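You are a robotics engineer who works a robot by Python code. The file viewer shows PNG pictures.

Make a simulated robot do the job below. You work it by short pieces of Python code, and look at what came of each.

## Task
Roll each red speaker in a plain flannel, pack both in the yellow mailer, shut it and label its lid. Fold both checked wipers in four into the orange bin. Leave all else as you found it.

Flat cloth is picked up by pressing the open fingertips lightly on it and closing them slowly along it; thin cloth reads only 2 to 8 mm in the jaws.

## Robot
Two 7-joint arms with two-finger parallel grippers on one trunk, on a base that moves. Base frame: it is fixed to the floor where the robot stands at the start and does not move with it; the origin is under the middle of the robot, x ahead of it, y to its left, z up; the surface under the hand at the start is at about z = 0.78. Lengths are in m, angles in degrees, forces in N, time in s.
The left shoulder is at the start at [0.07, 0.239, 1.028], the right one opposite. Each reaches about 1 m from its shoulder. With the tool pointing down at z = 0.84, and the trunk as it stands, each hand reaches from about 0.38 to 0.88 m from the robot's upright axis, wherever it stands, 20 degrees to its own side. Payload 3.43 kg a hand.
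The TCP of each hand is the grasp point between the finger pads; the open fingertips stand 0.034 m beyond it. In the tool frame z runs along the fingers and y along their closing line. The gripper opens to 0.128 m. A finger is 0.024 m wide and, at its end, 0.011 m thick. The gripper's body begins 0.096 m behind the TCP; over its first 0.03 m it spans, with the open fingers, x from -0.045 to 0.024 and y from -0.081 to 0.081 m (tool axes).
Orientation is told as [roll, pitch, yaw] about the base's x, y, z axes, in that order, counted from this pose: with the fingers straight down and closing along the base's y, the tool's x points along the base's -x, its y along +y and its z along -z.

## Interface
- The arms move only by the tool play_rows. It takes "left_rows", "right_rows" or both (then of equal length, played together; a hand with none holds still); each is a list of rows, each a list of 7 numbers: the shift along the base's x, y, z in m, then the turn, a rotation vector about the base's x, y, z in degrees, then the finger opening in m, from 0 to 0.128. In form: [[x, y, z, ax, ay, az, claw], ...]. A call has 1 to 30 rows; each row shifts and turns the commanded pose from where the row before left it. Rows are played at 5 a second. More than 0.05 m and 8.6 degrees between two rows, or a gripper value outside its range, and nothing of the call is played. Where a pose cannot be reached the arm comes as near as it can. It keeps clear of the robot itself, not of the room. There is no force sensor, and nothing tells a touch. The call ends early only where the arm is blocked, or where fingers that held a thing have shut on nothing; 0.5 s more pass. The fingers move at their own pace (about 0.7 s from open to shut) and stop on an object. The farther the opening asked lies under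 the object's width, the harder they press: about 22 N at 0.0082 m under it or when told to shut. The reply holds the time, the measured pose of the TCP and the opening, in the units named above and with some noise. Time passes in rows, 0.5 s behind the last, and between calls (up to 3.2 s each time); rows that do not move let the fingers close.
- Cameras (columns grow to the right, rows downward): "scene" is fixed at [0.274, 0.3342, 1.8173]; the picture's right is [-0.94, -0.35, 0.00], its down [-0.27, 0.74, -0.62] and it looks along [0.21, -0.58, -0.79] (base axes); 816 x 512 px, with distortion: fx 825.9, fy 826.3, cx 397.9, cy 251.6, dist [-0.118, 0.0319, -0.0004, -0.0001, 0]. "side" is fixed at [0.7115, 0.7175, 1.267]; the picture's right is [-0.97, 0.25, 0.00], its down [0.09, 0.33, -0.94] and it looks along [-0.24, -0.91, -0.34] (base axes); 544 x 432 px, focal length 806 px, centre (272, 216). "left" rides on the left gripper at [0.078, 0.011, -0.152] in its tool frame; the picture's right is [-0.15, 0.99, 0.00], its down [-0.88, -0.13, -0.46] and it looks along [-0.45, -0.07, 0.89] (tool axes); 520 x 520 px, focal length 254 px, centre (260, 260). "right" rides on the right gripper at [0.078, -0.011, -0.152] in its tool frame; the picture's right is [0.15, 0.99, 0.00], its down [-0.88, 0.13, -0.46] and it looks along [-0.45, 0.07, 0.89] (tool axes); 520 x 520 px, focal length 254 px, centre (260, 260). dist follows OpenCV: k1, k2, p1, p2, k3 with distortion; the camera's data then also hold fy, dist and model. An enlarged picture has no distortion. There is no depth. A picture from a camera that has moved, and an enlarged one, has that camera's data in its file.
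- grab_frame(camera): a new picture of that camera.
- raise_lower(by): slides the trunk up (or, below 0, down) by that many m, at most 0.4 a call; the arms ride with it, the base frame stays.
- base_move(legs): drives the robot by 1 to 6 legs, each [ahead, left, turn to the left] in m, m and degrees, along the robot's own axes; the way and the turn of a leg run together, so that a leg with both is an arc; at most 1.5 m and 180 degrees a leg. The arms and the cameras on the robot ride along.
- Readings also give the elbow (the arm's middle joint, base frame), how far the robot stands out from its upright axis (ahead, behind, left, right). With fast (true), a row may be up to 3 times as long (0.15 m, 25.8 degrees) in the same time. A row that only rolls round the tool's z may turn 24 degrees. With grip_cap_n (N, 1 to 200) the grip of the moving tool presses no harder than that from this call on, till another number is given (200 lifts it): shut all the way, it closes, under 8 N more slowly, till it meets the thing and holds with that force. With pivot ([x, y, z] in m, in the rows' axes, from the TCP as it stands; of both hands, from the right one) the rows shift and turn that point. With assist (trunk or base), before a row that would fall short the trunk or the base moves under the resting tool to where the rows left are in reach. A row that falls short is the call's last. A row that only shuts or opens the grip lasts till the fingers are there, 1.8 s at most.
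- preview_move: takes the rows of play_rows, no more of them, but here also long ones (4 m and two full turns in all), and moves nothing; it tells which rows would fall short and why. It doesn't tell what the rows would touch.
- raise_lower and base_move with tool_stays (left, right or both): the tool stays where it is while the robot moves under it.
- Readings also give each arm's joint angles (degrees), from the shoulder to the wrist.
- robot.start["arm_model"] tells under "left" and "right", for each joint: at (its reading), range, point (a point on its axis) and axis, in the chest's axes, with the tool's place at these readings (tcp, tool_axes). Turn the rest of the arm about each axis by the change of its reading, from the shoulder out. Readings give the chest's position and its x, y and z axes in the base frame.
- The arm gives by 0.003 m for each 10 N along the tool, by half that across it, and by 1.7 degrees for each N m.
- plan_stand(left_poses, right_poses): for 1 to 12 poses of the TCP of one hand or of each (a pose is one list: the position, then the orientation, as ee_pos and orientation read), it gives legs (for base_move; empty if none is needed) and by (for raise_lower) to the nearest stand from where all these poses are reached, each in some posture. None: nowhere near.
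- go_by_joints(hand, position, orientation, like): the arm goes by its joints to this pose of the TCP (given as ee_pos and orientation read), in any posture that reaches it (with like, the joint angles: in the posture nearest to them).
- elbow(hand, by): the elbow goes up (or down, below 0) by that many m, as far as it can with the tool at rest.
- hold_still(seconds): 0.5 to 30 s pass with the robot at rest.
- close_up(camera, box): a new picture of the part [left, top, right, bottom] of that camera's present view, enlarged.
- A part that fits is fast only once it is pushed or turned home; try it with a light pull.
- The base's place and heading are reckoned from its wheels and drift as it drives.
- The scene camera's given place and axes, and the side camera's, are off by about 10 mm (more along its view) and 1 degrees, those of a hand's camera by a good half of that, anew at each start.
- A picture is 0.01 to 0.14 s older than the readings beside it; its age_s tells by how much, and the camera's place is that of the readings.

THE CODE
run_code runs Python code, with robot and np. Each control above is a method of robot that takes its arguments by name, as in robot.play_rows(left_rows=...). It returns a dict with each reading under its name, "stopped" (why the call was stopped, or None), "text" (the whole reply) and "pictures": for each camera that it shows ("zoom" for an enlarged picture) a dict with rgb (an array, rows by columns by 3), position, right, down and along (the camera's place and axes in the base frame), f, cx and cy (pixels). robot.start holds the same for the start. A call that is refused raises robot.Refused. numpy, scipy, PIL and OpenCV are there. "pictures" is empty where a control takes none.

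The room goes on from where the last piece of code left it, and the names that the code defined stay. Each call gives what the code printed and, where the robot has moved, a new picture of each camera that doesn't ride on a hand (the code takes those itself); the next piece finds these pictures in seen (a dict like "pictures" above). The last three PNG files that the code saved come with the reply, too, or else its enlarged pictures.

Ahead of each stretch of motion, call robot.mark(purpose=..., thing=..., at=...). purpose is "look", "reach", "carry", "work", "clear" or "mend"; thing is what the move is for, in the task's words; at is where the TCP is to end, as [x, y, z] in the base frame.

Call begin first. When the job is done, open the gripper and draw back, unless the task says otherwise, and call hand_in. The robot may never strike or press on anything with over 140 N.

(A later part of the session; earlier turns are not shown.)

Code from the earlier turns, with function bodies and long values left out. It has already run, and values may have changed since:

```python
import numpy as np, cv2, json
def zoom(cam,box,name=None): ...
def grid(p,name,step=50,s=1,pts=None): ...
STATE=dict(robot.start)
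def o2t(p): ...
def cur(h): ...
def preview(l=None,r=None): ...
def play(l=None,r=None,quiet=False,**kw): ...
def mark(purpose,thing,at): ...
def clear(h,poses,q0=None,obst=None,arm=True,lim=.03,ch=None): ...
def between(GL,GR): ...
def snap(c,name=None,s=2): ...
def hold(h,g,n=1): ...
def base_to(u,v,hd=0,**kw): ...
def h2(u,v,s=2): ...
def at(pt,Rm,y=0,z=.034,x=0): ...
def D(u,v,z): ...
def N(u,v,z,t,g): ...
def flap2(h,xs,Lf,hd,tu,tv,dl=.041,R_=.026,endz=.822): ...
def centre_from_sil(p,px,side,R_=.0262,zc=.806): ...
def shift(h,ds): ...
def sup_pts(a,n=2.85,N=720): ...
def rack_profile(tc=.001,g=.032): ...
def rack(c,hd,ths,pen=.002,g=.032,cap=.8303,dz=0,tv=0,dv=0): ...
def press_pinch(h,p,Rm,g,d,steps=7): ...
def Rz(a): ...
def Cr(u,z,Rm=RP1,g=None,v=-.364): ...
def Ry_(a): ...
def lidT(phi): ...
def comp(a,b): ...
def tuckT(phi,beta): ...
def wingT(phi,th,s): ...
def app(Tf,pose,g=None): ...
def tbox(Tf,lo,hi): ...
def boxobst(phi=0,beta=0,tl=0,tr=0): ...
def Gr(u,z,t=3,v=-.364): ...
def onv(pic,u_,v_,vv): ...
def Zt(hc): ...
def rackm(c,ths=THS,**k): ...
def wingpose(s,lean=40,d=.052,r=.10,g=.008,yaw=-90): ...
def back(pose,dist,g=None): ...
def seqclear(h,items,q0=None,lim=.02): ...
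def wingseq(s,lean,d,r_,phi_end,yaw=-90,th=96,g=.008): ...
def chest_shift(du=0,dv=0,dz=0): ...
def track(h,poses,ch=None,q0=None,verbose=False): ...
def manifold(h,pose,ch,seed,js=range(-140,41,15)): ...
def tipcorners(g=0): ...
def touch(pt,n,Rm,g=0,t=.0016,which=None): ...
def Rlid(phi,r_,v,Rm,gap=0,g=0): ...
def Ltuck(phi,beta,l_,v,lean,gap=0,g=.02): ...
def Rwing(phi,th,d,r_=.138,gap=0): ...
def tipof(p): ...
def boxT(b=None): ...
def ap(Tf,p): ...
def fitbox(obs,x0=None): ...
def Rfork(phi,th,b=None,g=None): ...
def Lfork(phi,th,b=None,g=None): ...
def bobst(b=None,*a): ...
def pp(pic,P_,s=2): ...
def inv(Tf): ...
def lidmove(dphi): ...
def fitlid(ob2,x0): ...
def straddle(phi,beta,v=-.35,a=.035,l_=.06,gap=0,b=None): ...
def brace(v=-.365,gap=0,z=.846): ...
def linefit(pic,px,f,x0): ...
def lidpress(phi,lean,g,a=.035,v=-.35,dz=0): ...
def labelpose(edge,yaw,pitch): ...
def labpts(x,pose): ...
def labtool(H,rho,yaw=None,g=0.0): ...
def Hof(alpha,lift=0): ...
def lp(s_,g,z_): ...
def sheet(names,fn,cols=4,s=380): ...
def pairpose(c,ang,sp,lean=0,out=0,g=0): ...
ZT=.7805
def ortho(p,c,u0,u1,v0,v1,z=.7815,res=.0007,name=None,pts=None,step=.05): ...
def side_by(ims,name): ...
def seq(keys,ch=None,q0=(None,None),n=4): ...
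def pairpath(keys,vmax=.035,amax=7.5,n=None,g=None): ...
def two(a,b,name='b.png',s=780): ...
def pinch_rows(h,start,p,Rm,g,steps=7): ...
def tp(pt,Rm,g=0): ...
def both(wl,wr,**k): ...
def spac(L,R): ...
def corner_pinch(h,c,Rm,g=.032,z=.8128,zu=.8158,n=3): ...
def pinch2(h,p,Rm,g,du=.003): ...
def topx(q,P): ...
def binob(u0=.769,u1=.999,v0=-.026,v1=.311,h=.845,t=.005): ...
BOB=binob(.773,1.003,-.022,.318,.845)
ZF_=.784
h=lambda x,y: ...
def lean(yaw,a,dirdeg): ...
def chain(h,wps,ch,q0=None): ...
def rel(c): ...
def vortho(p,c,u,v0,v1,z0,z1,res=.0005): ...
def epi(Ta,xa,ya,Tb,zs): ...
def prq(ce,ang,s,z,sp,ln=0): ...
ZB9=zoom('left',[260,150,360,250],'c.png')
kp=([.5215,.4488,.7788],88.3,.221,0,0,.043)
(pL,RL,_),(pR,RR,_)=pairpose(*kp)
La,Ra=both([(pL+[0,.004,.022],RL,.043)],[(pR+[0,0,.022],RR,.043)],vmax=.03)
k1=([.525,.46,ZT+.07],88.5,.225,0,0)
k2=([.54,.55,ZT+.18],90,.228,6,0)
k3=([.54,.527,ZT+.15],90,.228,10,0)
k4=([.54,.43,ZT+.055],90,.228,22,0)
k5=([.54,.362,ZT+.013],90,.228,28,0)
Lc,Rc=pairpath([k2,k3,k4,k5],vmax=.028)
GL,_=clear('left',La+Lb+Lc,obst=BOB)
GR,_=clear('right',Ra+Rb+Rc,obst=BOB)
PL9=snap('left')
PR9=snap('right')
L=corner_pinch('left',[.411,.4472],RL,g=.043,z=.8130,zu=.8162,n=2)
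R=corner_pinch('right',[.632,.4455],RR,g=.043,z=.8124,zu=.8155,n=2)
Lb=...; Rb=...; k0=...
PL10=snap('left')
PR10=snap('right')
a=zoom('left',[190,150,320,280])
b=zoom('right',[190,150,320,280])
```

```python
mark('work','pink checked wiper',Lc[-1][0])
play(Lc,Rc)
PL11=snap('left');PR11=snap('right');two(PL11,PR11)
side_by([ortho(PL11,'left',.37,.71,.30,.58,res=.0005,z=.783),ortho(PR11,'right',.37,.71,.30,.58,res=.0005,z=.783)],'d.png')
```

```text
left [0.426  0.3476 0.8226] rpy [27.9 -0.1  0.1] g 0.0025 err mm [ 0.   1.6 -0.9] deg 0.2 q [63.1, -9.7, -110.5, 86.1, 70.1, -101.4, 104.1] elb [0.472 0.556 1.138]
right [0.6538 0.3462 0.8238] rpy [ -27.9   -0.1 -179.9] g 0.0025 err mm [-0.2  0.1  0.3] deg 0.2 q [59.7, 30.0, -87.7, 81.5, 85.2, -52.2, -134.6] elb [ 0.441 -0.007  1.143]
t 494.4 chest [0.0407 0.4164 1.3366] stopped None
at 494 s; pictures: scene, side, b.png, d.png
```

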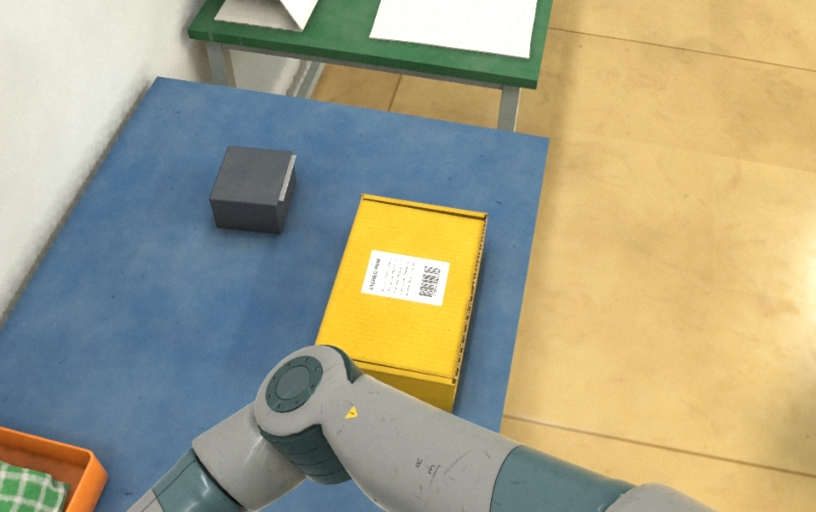

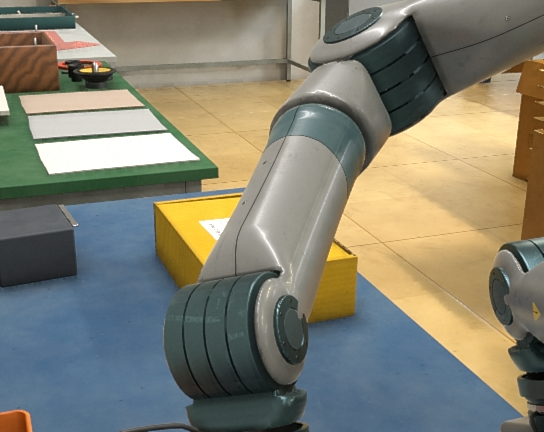

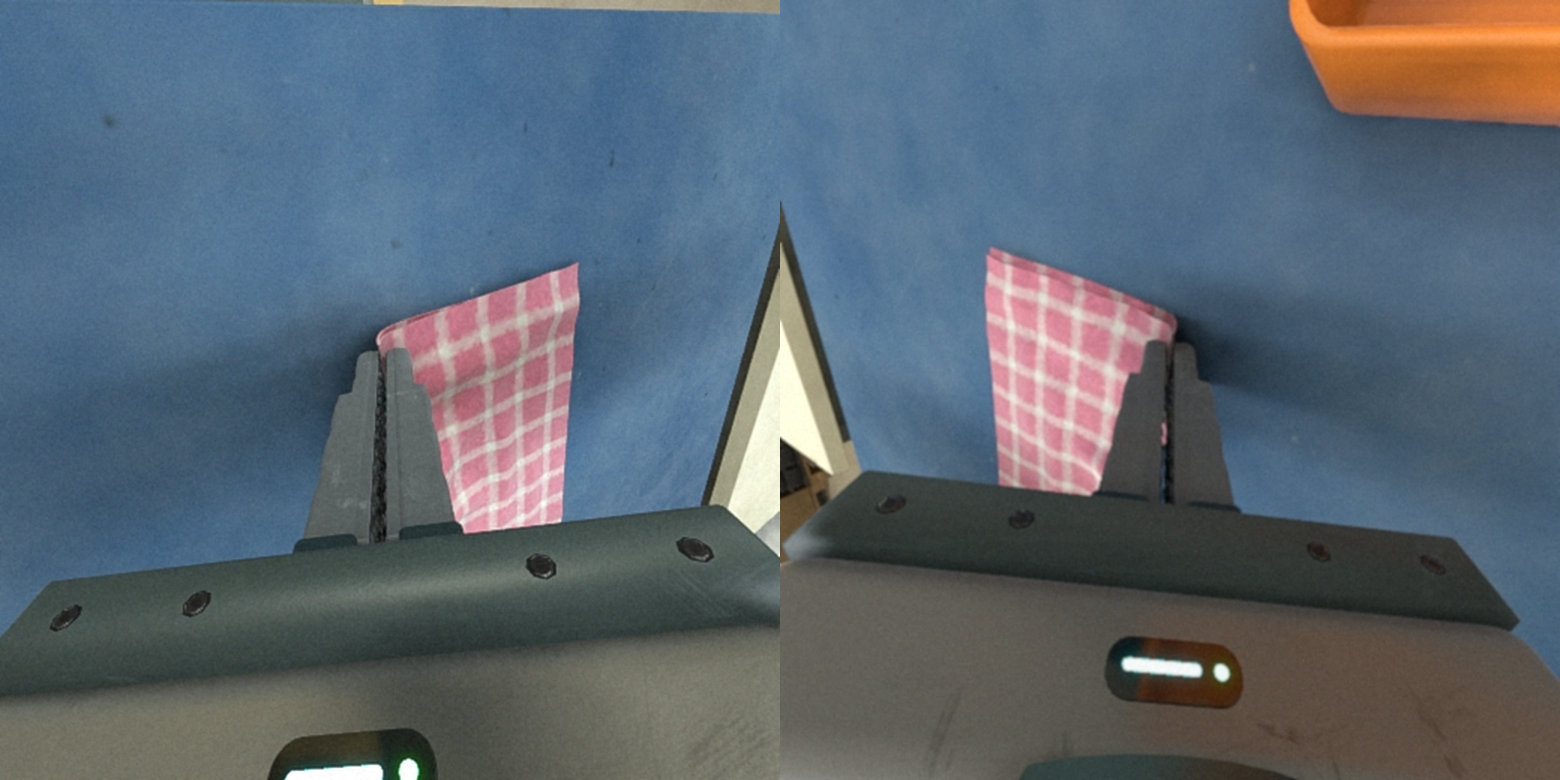

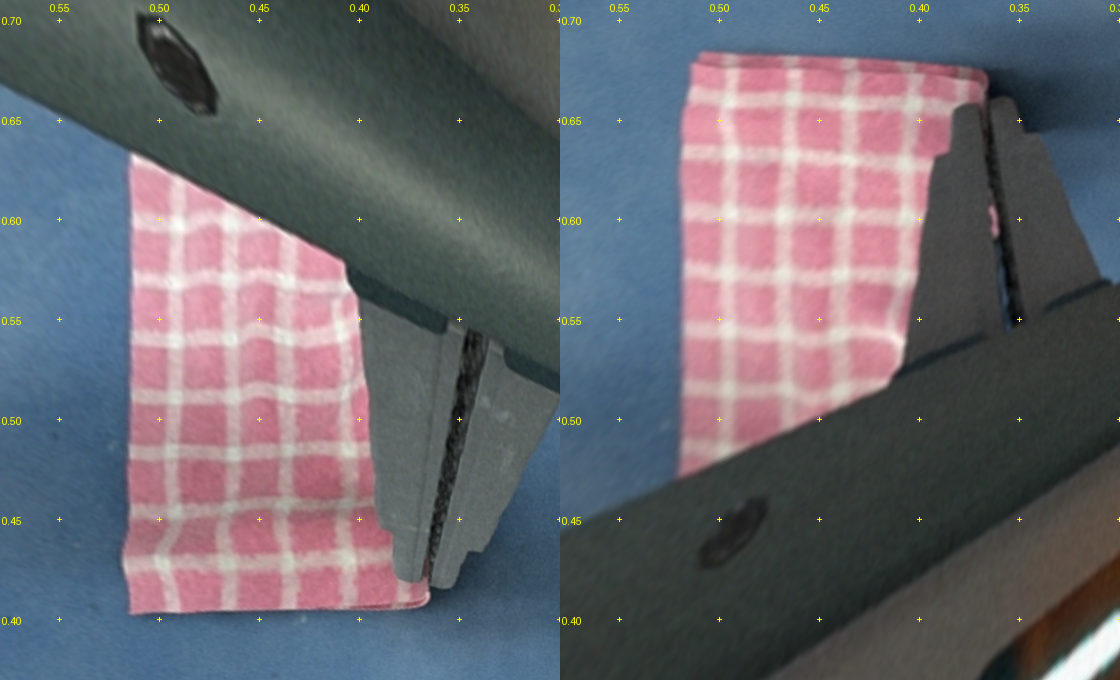

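```python
k5o=k5+(.016,)
k6=([.54,.341,ZT+.05],90,.228,26,0,.02);k7=([.54,.385,ZT+.075],50,.19,12,3,.045);k8=([.541,.433,ZT+.035],0,.122,0,4,.07)
L,R=pairpath([k5o,k6,k7,k8],vmax=.035)
L=hold('left',.016)+L;R=hold('right',.016)+R
GL,_=clear('left',L,obst=BOB);GR,_=clear('right',R,obst=BOB);between(GL,GR);preview(L,R)
mark('reach','pink checked wiper',L[-1][0])
play(L,R)
PL12=snap('left');PR12=snap('right');two(PL12,PR12)
pts=[L[-1][0]+L[-1][1][:,2]*.034,R[-1][0]+R[-1][1][:,2]*.034]
side_by([ortho(PL12,'left',.37,.71,.30,.58,res=.0005,z=.783,pts=pts),ortho(PR12,'right',.37,.71,.30,.58,res=.0005,z=.783,pts=pts)],'d.png')
```

```text
left n 19 {('fing', 'table'): (0.0046, 0)} ikerr 0.0 q [  82.   23. -121.  105.   72.  -56.   -1.]
right n 19 {('fing', 'table'): (0.0046, 0)} ikerr 0.0 q [ 56.  25. -85. 103.  59. -84. -12.]
hand to hand (0.0509, 18, 'body', 'body')
every row is in reach
left [0.5409 0.4996 0.8485] rpy [ -0.1  -4.4 -89.8] g 0.0696 err mm [-0.1  3.2 -0.9] deg 0.4 q [82.4, 23.1, -121.7, 105.7, 71.5, -55.0, -0.2] elb [0.503 0.801 1.267]
right [0.5406 0.3713 0.8501] rpy [-0.  -3.9 90.1] g 0.0692 err mm [-0.4  1.7  0.7] deg 0.1 q [57.7, 24.7, -86.9, 104.0, 59.4, -83.0, -10.6] elb [0.447 0.031 1.123]
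t 499.5 chest [0.0409 0.4183 1.3372] stopped None
at 500 s; pictures: scene, side, b.png, d.png
```

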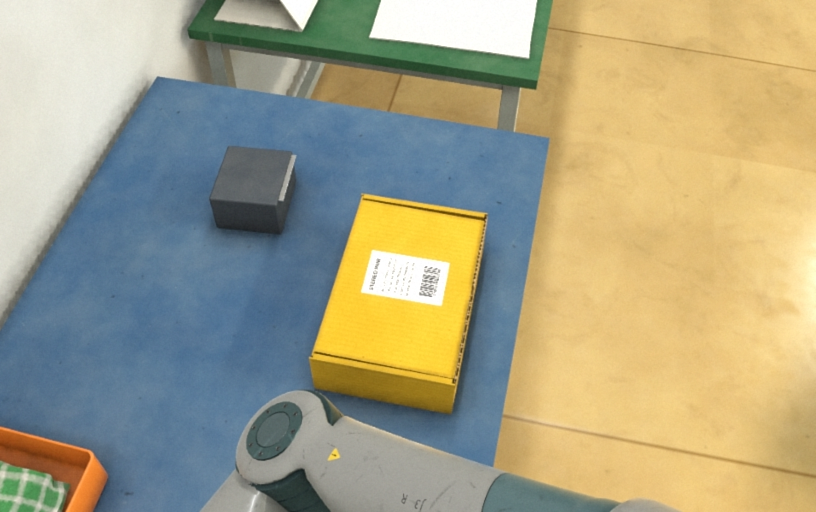

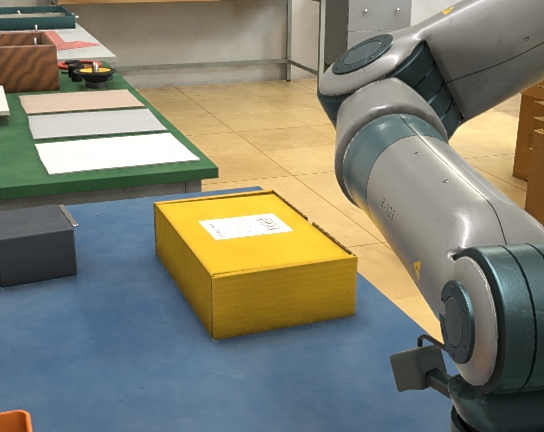

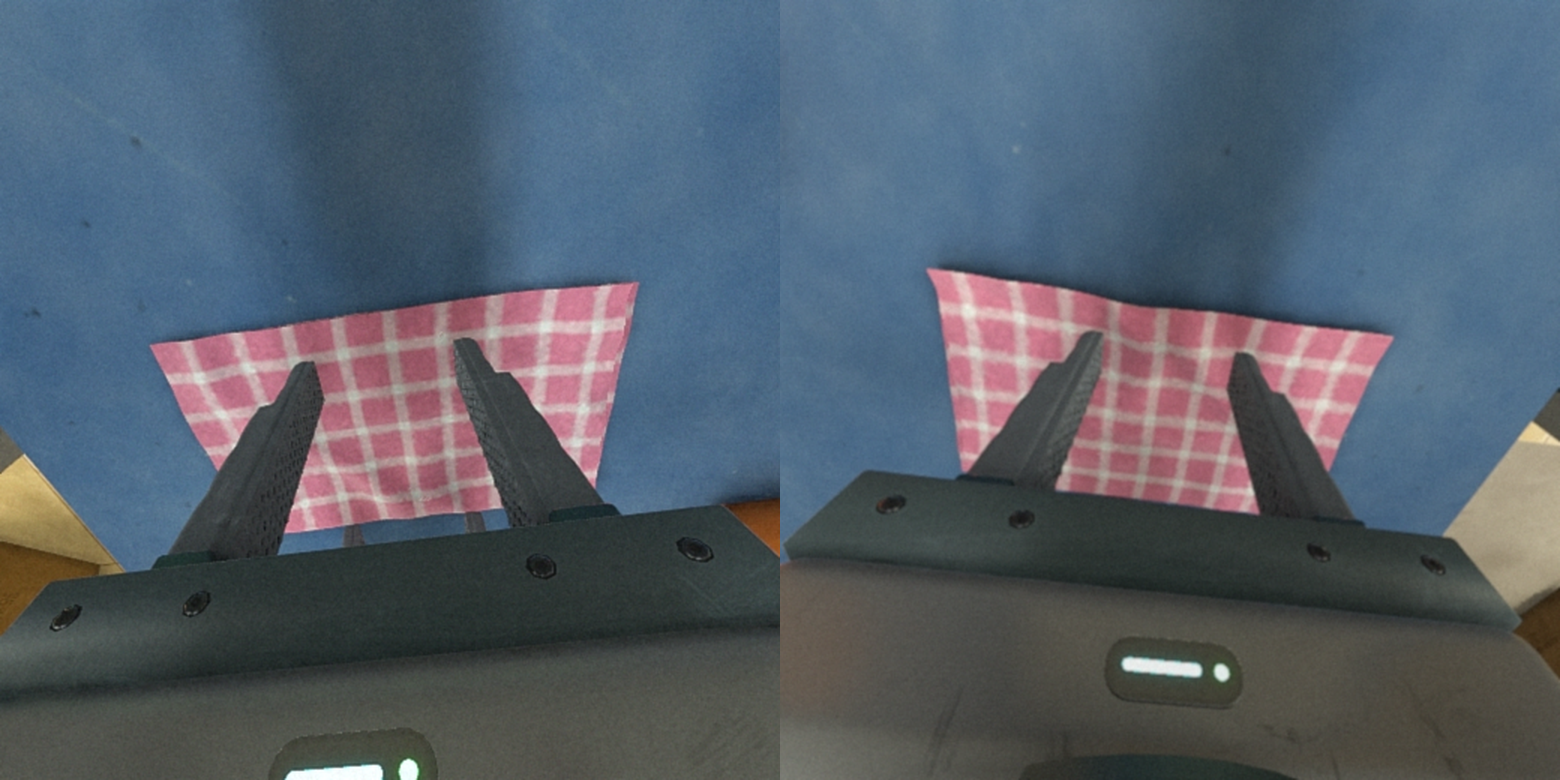

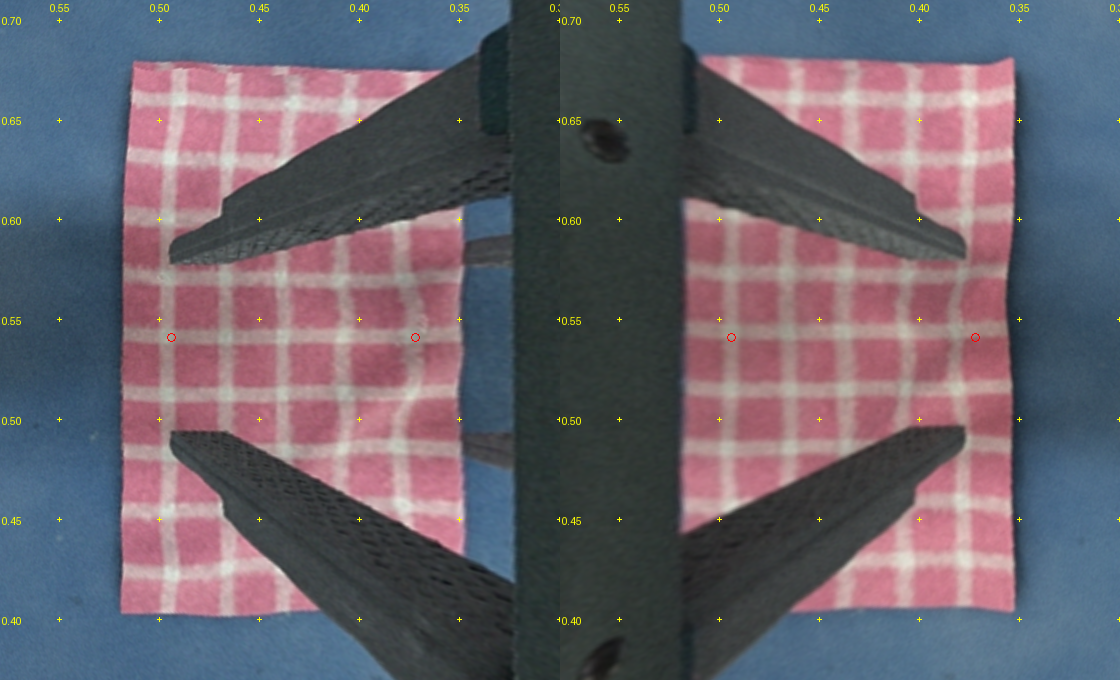

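```python
kp=([.5417,.433,.7803],0.6,.122,0,4,.07)
(pL,RL,_),(pR,RR,_)=pairpose(*kp)
pL=pL+[0,0,.0003];pR=pR+[0,0,-.0006]
L=pinch2('left',pL,RL,.07,du=.0036);R=pinch2('right',pR,RR,.07,du=.0032)
mark('work','pink checked wiper',pL)
play(L,R)
PL13=snap('left');PR13=snap('right');two(PL13,PR13)
a=zoom('left',[195,170,315,290]);b=zoom('right',[200,170,320,290]);two(a,b,'c.png',600)
```

```text
left [0.5409 0.4986 0.8176] rpy [  0.   -4.2 -89.4] g 0.0041 err mm [-0.1  2.2 -0.5] deg 0.2 q [79.9, 21.8, -123.1, 102.5, 69.7, -52.9, 0.1] elb [0.503 0.792 1.247]
right [0.5423 0.3715 0.8173] rpy [ 0.  -3.8 90.4] g 0.0042 err mm [-0.   1.9  0.5] deg 0.3 q [55.5, 23.9, -88.0, 100.3, 57.4, -80.2, -12.7] elb [0.441 0.036 1.108]
t 510.5 chest [0.0407 0.4183 1.3361] stopped None
at 511 s; pictures: scene, side, b.png, c.png
```

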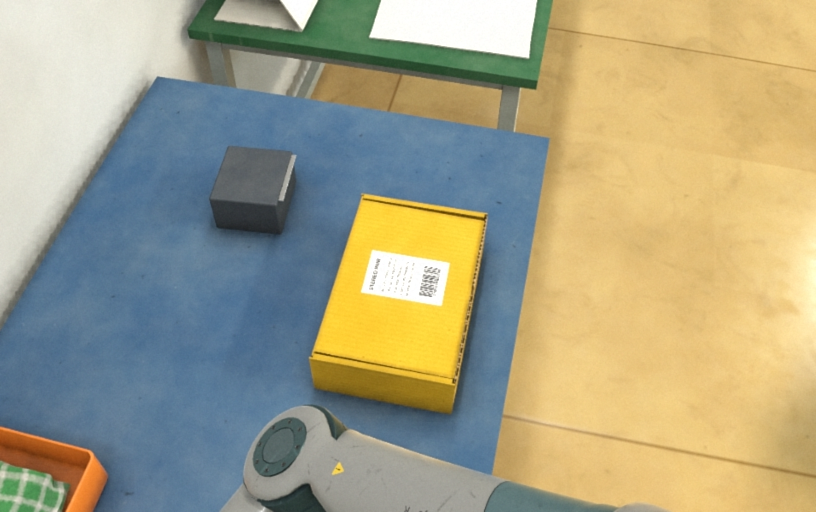

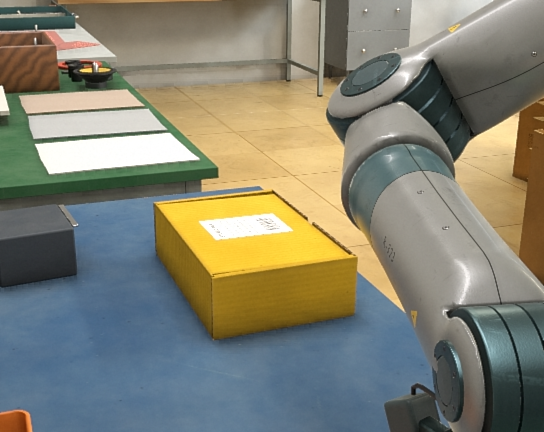

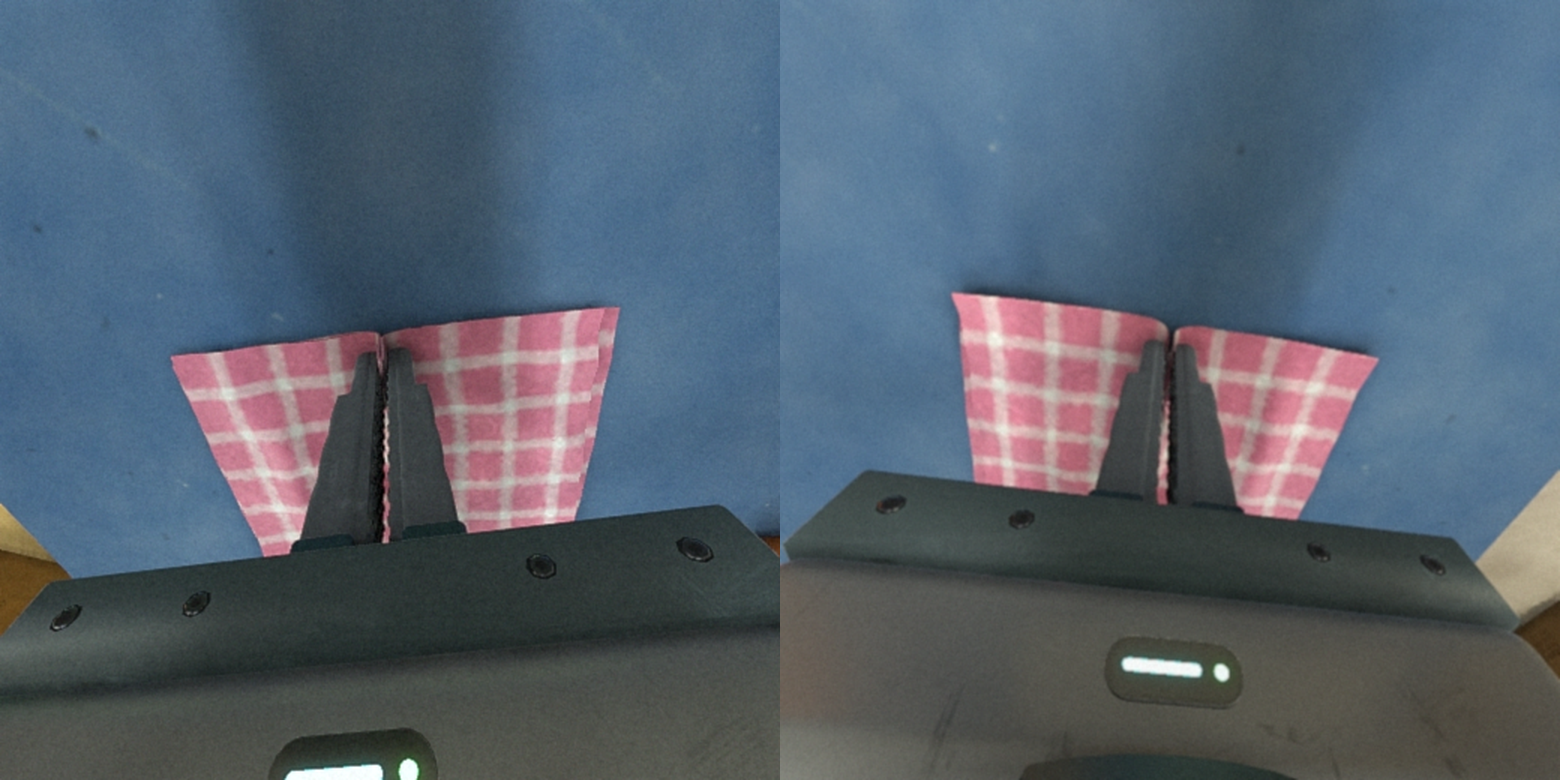

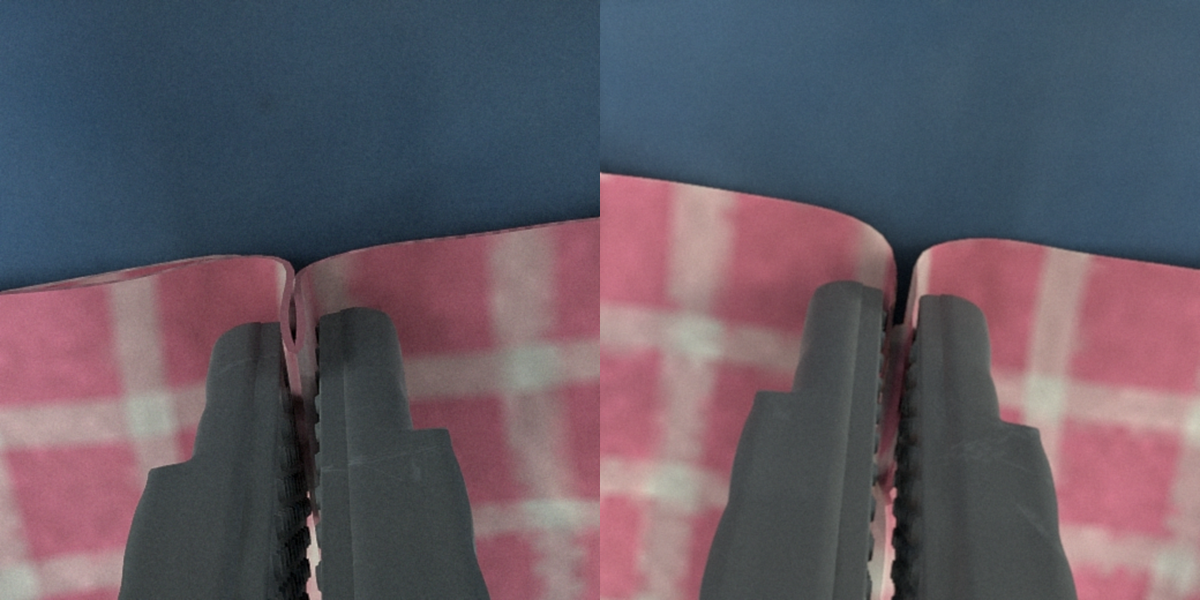

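```python
kp0=([.5417,.433,.7836],.6,.122,0,4,0)
ka=([.548,.433,ZT+.065],.5,.122,1,4,0);kb=([.62,.43,ZT+.17],0,.122,9,4,0);kc=([.745,.425,ZT+.21],0,.122,18,4,0)
L,R=pairpath([kp0,ka,kb,kc],vmax=.026)
mark('carry','pink checked wiper',L[-1][0])
play(L,R)
PL14=snap('left');PR14=snap('right')
a=zoom('left',[190,150,320,280]);b=zoom('right',[200,150,330,280]);two(a,b,'c.png',600)
if min(STATE['left_grip_width'],STATE['right_grip_width'])>.0035:
    b0=o2t([*STATE['robot x, y, heading'][:2],0])
    mark('carry','pink checked wiper',[.735,.275,ZT+.242])
    base_to(.037,b0[1]-.213)
    PL15=snap('left');PR15=snap('right');two(PL15,PR15)
    side_by([ortho(PL15,'left',.70,1.06,-.06,.38,res=.0006,z=.842),ortho(PR15,'right',.70,1.06,-.06,.38,res=.0006,z=.842)],'d.png')
```

```text
left [0.7342 0.4901 1.0218] rpy [ 18.2  -3.8 -91.3] g 0.0039 err mm [-0.3  1.7 -1. ] deg 0.2 q [97.2, 21.2, -115.0, 93.1, 77.5, -58.1, -13.1] elb [0.512 0.787 1.375]
right [0.7351 0.3621 1.0233] rpy [-18.3  -3.9  91.3] g 0.0042 err mm [0.6 0.5 0.5] deg 0.3 q [74.1, 22.5, -79.6, 92.3, 59.9, -83.9, -22.4] elb [0.501 0.045 1.231]
t 513.9 chest [0.0418 0.4181 1.3367] stopped None
left [0.7357 0.2737 1.0214] rpy [ 18.1  -4.1 -91.4] g 0.0039 err mm [0. 0. 0.] deg 0.0 q [97.2, 21.4, -114.9, 93.1, 77.6, -58.0, -13.3] elb [0.514 0.571 1.374]
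right [0.7357 0.1452 1.0225] rpy [-18.2  -3.8  91.1] g 0.0042 err mm [0. 0. 0.] deg 0.0 q [74.1, 22.5, -79.6, 92.3, 59.9, -83.9, -22.4] elb [ 0.5   -0.171  1.231]
t 516.6 chest [0.0429 0.2033 1.3367] stopped None
base [0.0354 0.2031 0.    ] [0.011, 0.2094, 7.1]
at 517 s; pictures: scene, side, c.png, b.png, d.png
```

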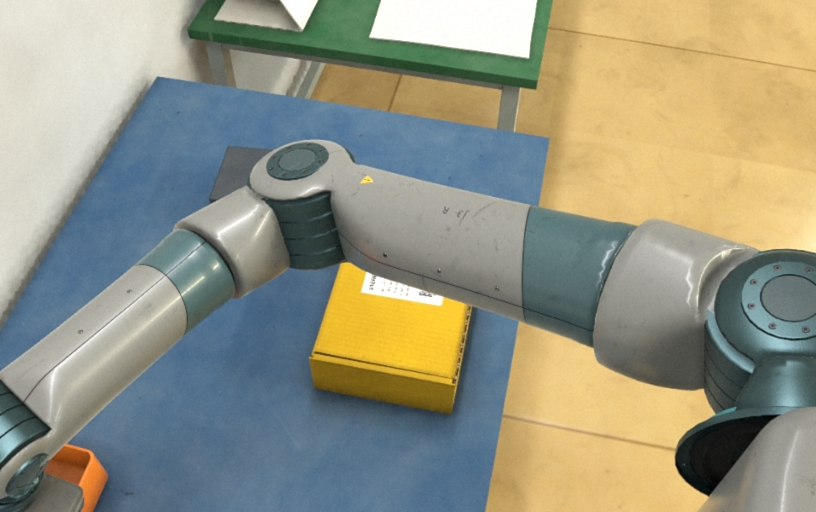

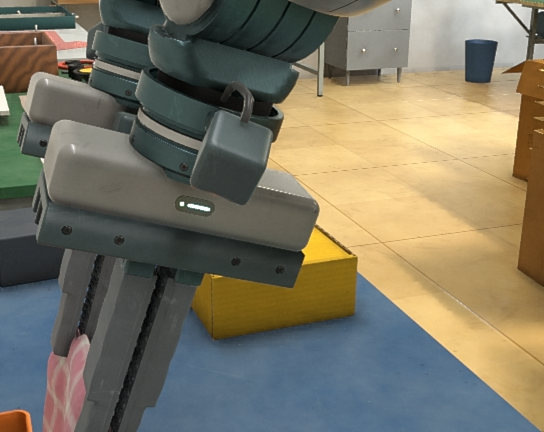

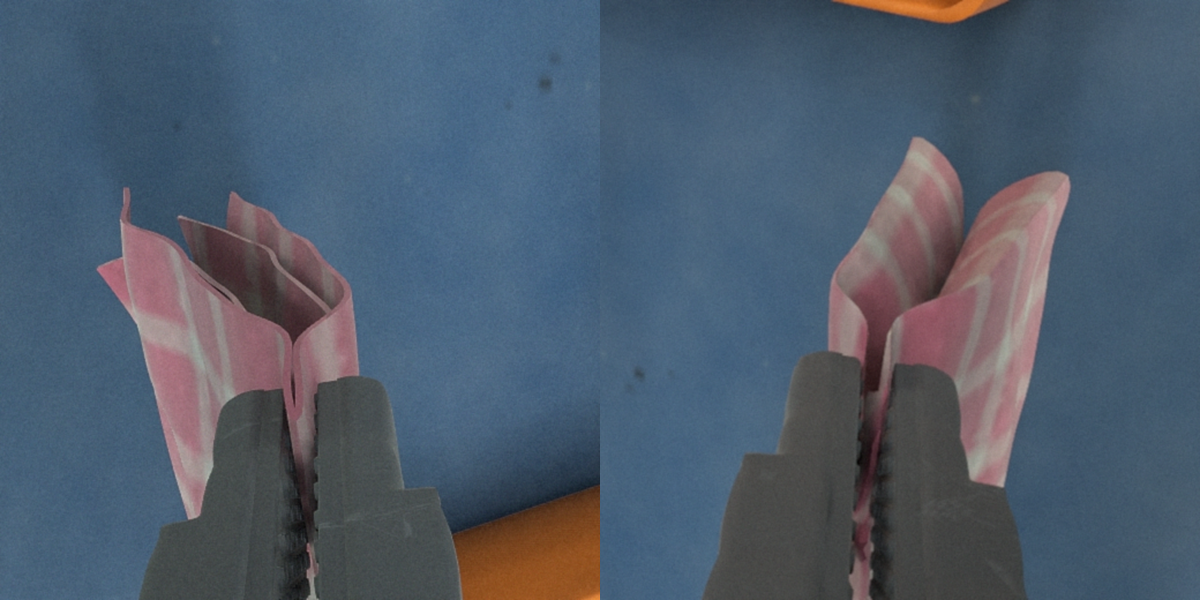

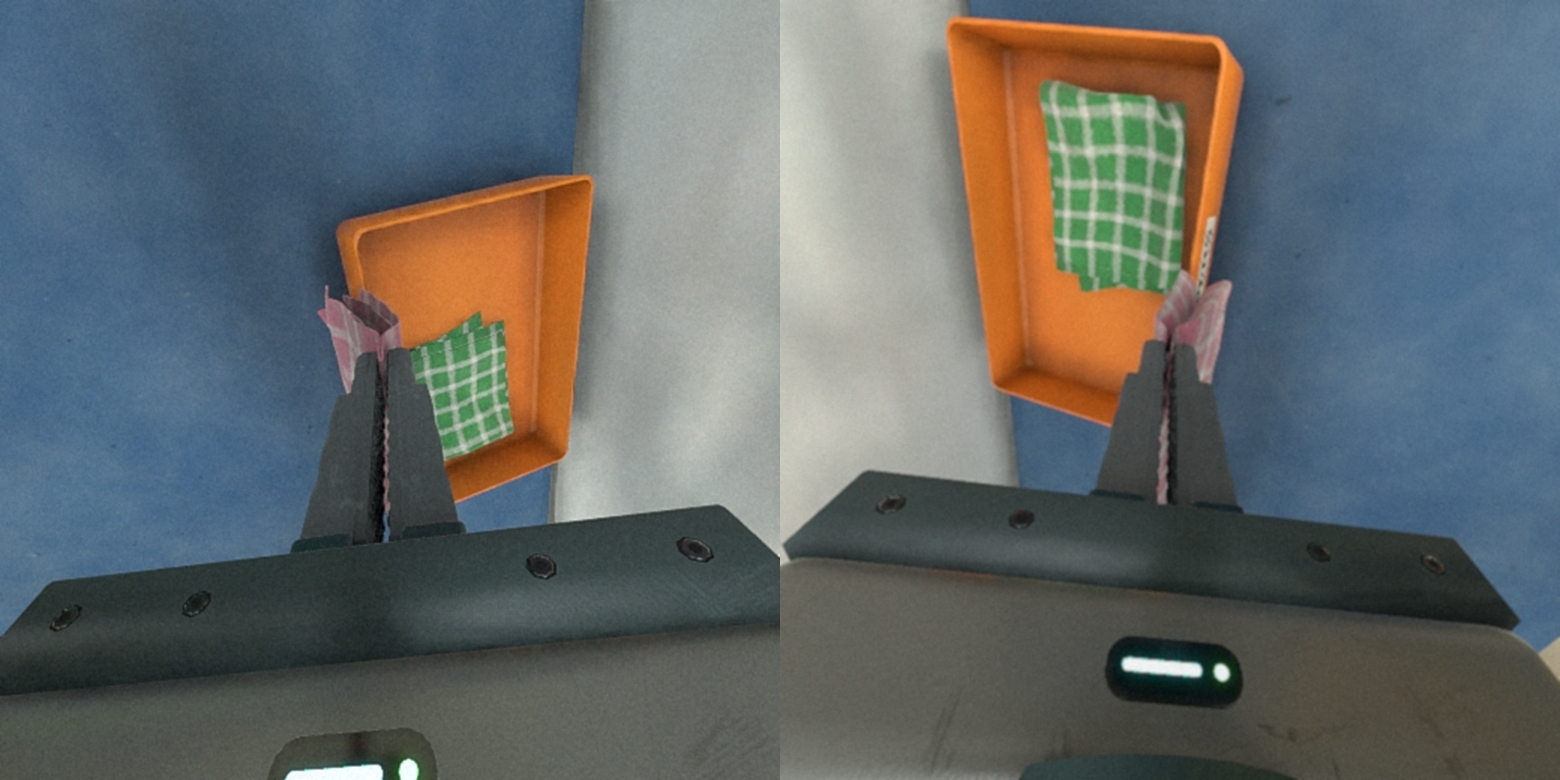

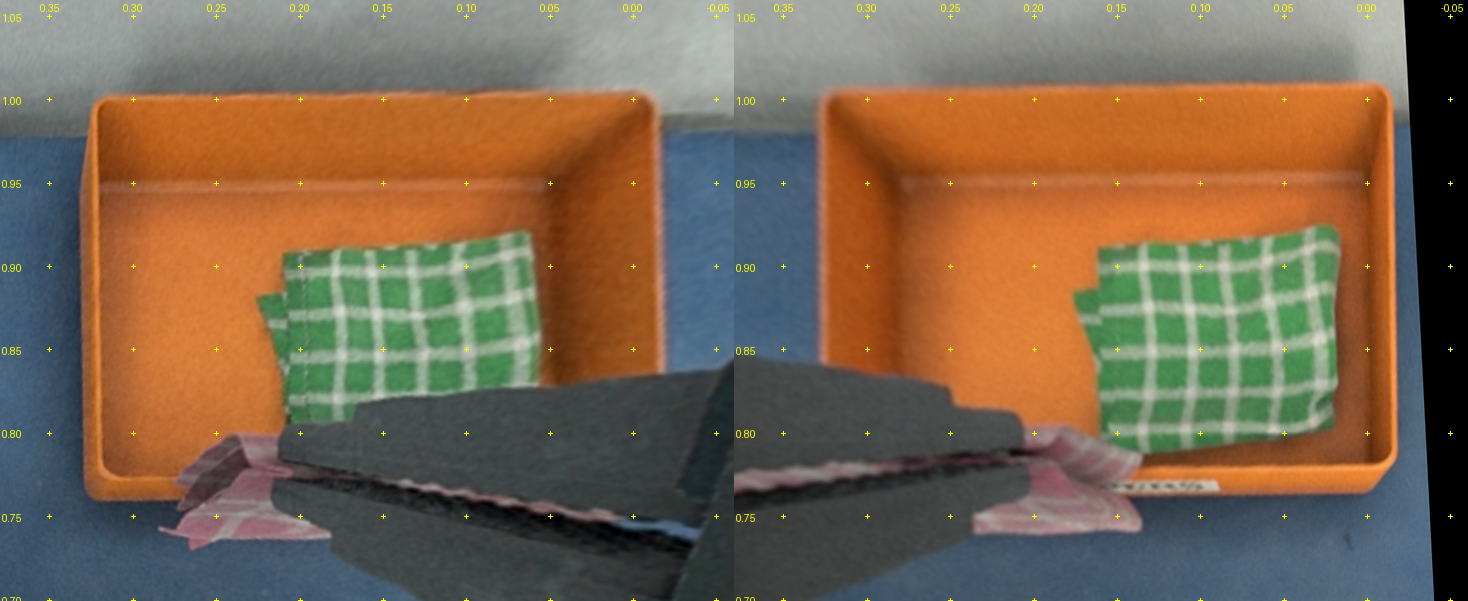

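```python
BOB=binob(.773,1.004,-.016,.325,.845)
tl=cur('left')[0]+cur('left')[1][:,2]*.034;tr=cur('right')[0]+cur('right')[1][:,2]*.034
c0=(tl+tr)/2;sp=float(np.linalg.norm(tl-tr));print(c0,sp)
sp=.1225;vc=.222
b_0=(c0,0,sp,18,4);b_1=([.91,vc-.003,ZF_+.195],0,sp,33,4);b_15=([.968,vc,ZF_+.16],0,sp,38,4);b_2=([.976,vc,ZF_+.125],0,sp,39,4)
b_3=([.948,vc,ZF_+.099],0,sp,37,4);b_4=([.89,vc,ZF_+.062],0,sp,31,4);b_5=([.836,vc,ZF_+.021],0,sp,25,4)
La,Ra=pairpath([b_0,b_1,b_15,b_2],vmax=.03);Lb,Rb=pairpath([b_2,b_3,b_4,b_5],vmax=.022)
L=La+Lb;R=Ra+Rb
GL,_=clear('left',L+[(L[-1][0],L[-1][1],.018)],obst=BOB,lim=.06);GR,_=clear('right',R+[(R[-1][0],R[-1][1],.018)],obst=BOB,lim=.06);between(GL,GR);preview(L,R)
print(min((round(x[3][3]),x[1]) for x in track('left',L)))
mark('carry','pink checked wiper',La[-1][0])
play(La,Ra)
PL16=snap('left');PR16=snap('right');two(PL16,PR16)
```

```text
[0.7463 0.2093 0.9897] 0.12356825393651351
left n 22 {('fing', 'table'): (0.0158, 21), ('fing', 'bn'): (0.0101, 21), ('fing', 'bl'): (0.0193, 21), ('body', 'bn'): (0.0512, 21), ('body', 'bl'): (0.0528, 21)} ikerr 0.0 q [  78.   12. -118.   62.   67.  -41.  -22.]
right n 22 {('fing', 'table'): (0.0158, 21), ('fing', 'bn'): (0.0101, 21), ('body', 'bn'): (0.0512, 21)} ikerr 0.0 q [ 62.  11. -84.  59.  48. -58. -34.]
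hand to hand (0.0514, 0, 'body', 'body')
every row is in reach
(39, 2)
left [0.955  0.2852 0.9356] rpy [ 39.   -3.1 -92.6] g 0.0039 err mm [ 0.3 -0.4  0.2] deg 0.1 q [80.0, 5.8, -112.7, 41.2, 69.9, -35.5, -35.5] elb [0.527 0.455 1.249]
right [0.9542 0.1584 0.9361] rpy [-39.   -3.2  92.6] g 0.0042 err mm [-0.4  0.   0.7] deg 0.1 q [69.9, 2.0, -79.3, 36.7, 45.8, -46.5, -45.3] elb [ 0.512 -0.02   1.195]
t 520.5 chest [0.0438 0.2028 1.3359] stopped None
at 521 s; pictures: scene, side, b.png
```

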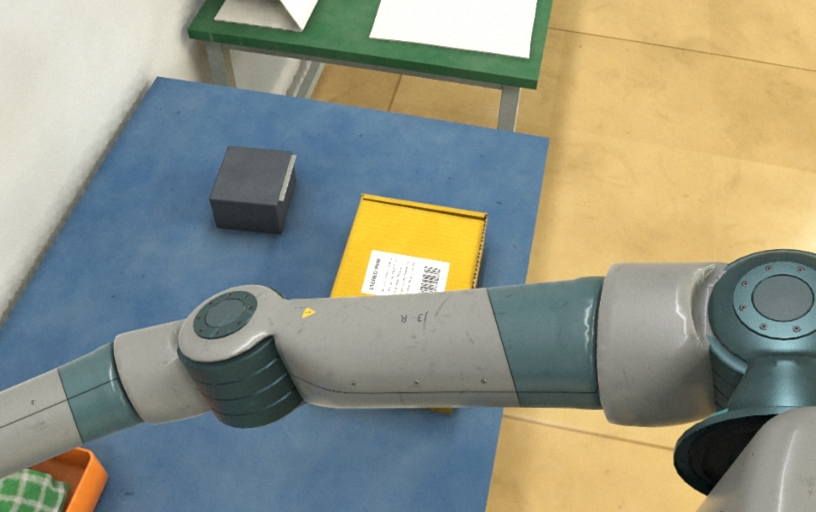

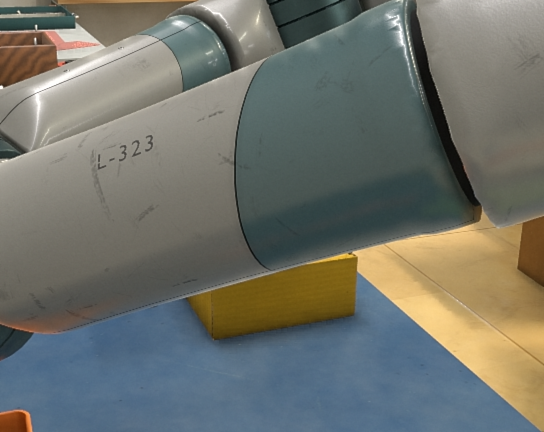

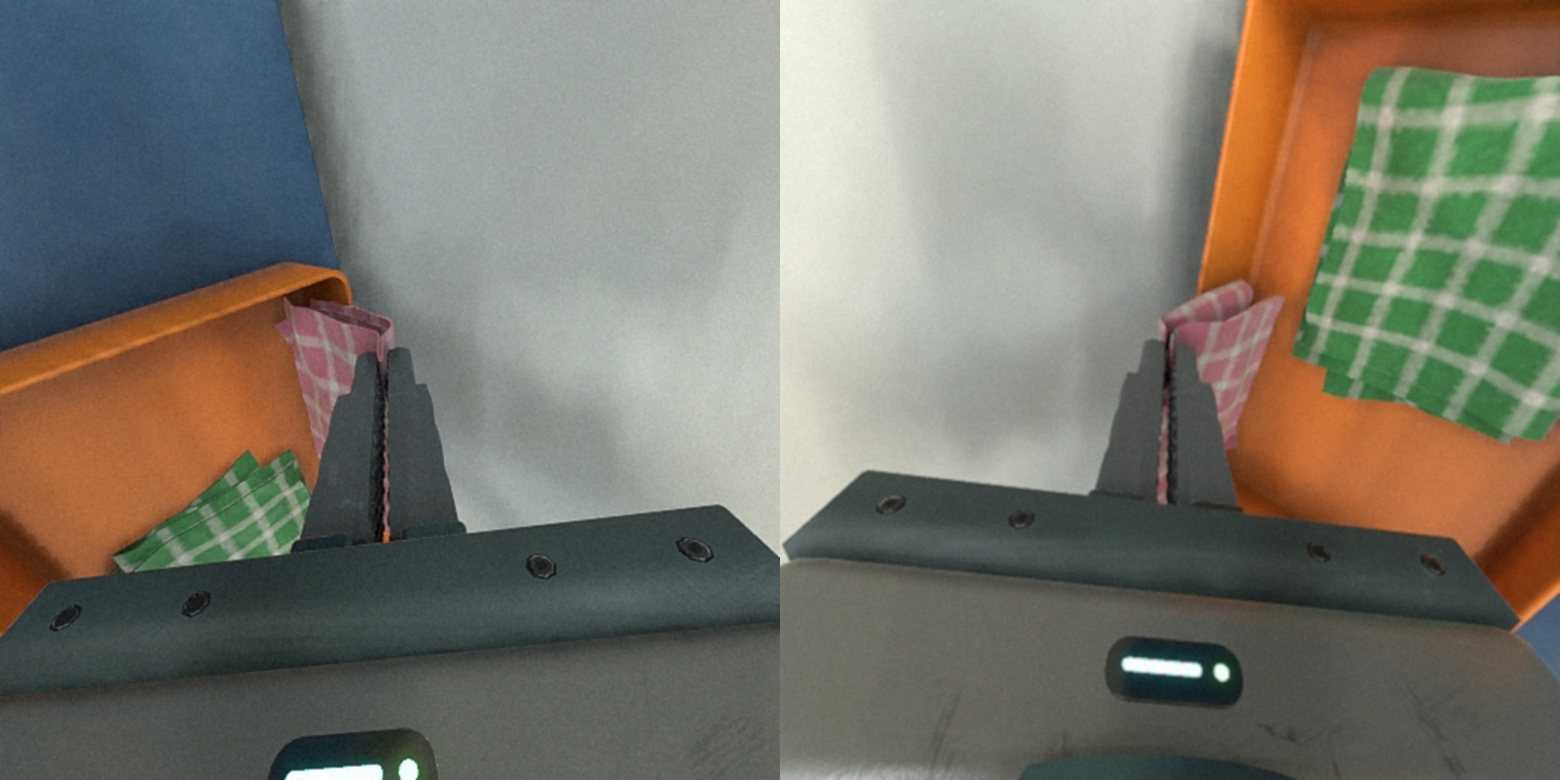

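```python
mark('carry','pink checked wiper',Lb[-1][0])
play(Lb,Rb)
PL17=snap('left');PR17=snap('right');two(PL17,PR17)
side_by([ortho(PL17,'left',.76,1.02,.04,.34,res=.0004,z=.789),ortho(PR17,'right',.76,1.02,.04,.34,res=.0004,z=.789)],'d.png')
```

```text
left [0.8213 0.2855 0.8361] rpy [ 25.2  -3.6 -91.7] g 0.0039 err mm [-0.4 -0.1  0.4] deg 0.2 q [78.0, 12.7, -118.1, 63.4, 66.0, -41.3, -20.3] elb [0.518 0.509 1.234]
right [0.8218 0.1579 0.8361] rpy [-25.1  -3.9  91.7] g 0.0042 err mm [ 0.2 -0.4  0.4] deg 0.3 q [61.8, 11.3, -82.8, 60.1, 46.1, -58.8, -33.8] elb [ 0.484 -0.089  1.139]
t 523.7 chest [0.0432 0.2029 1.3367] stopped None
at 524 s; pictures: scene, side, b.png, d.png
```

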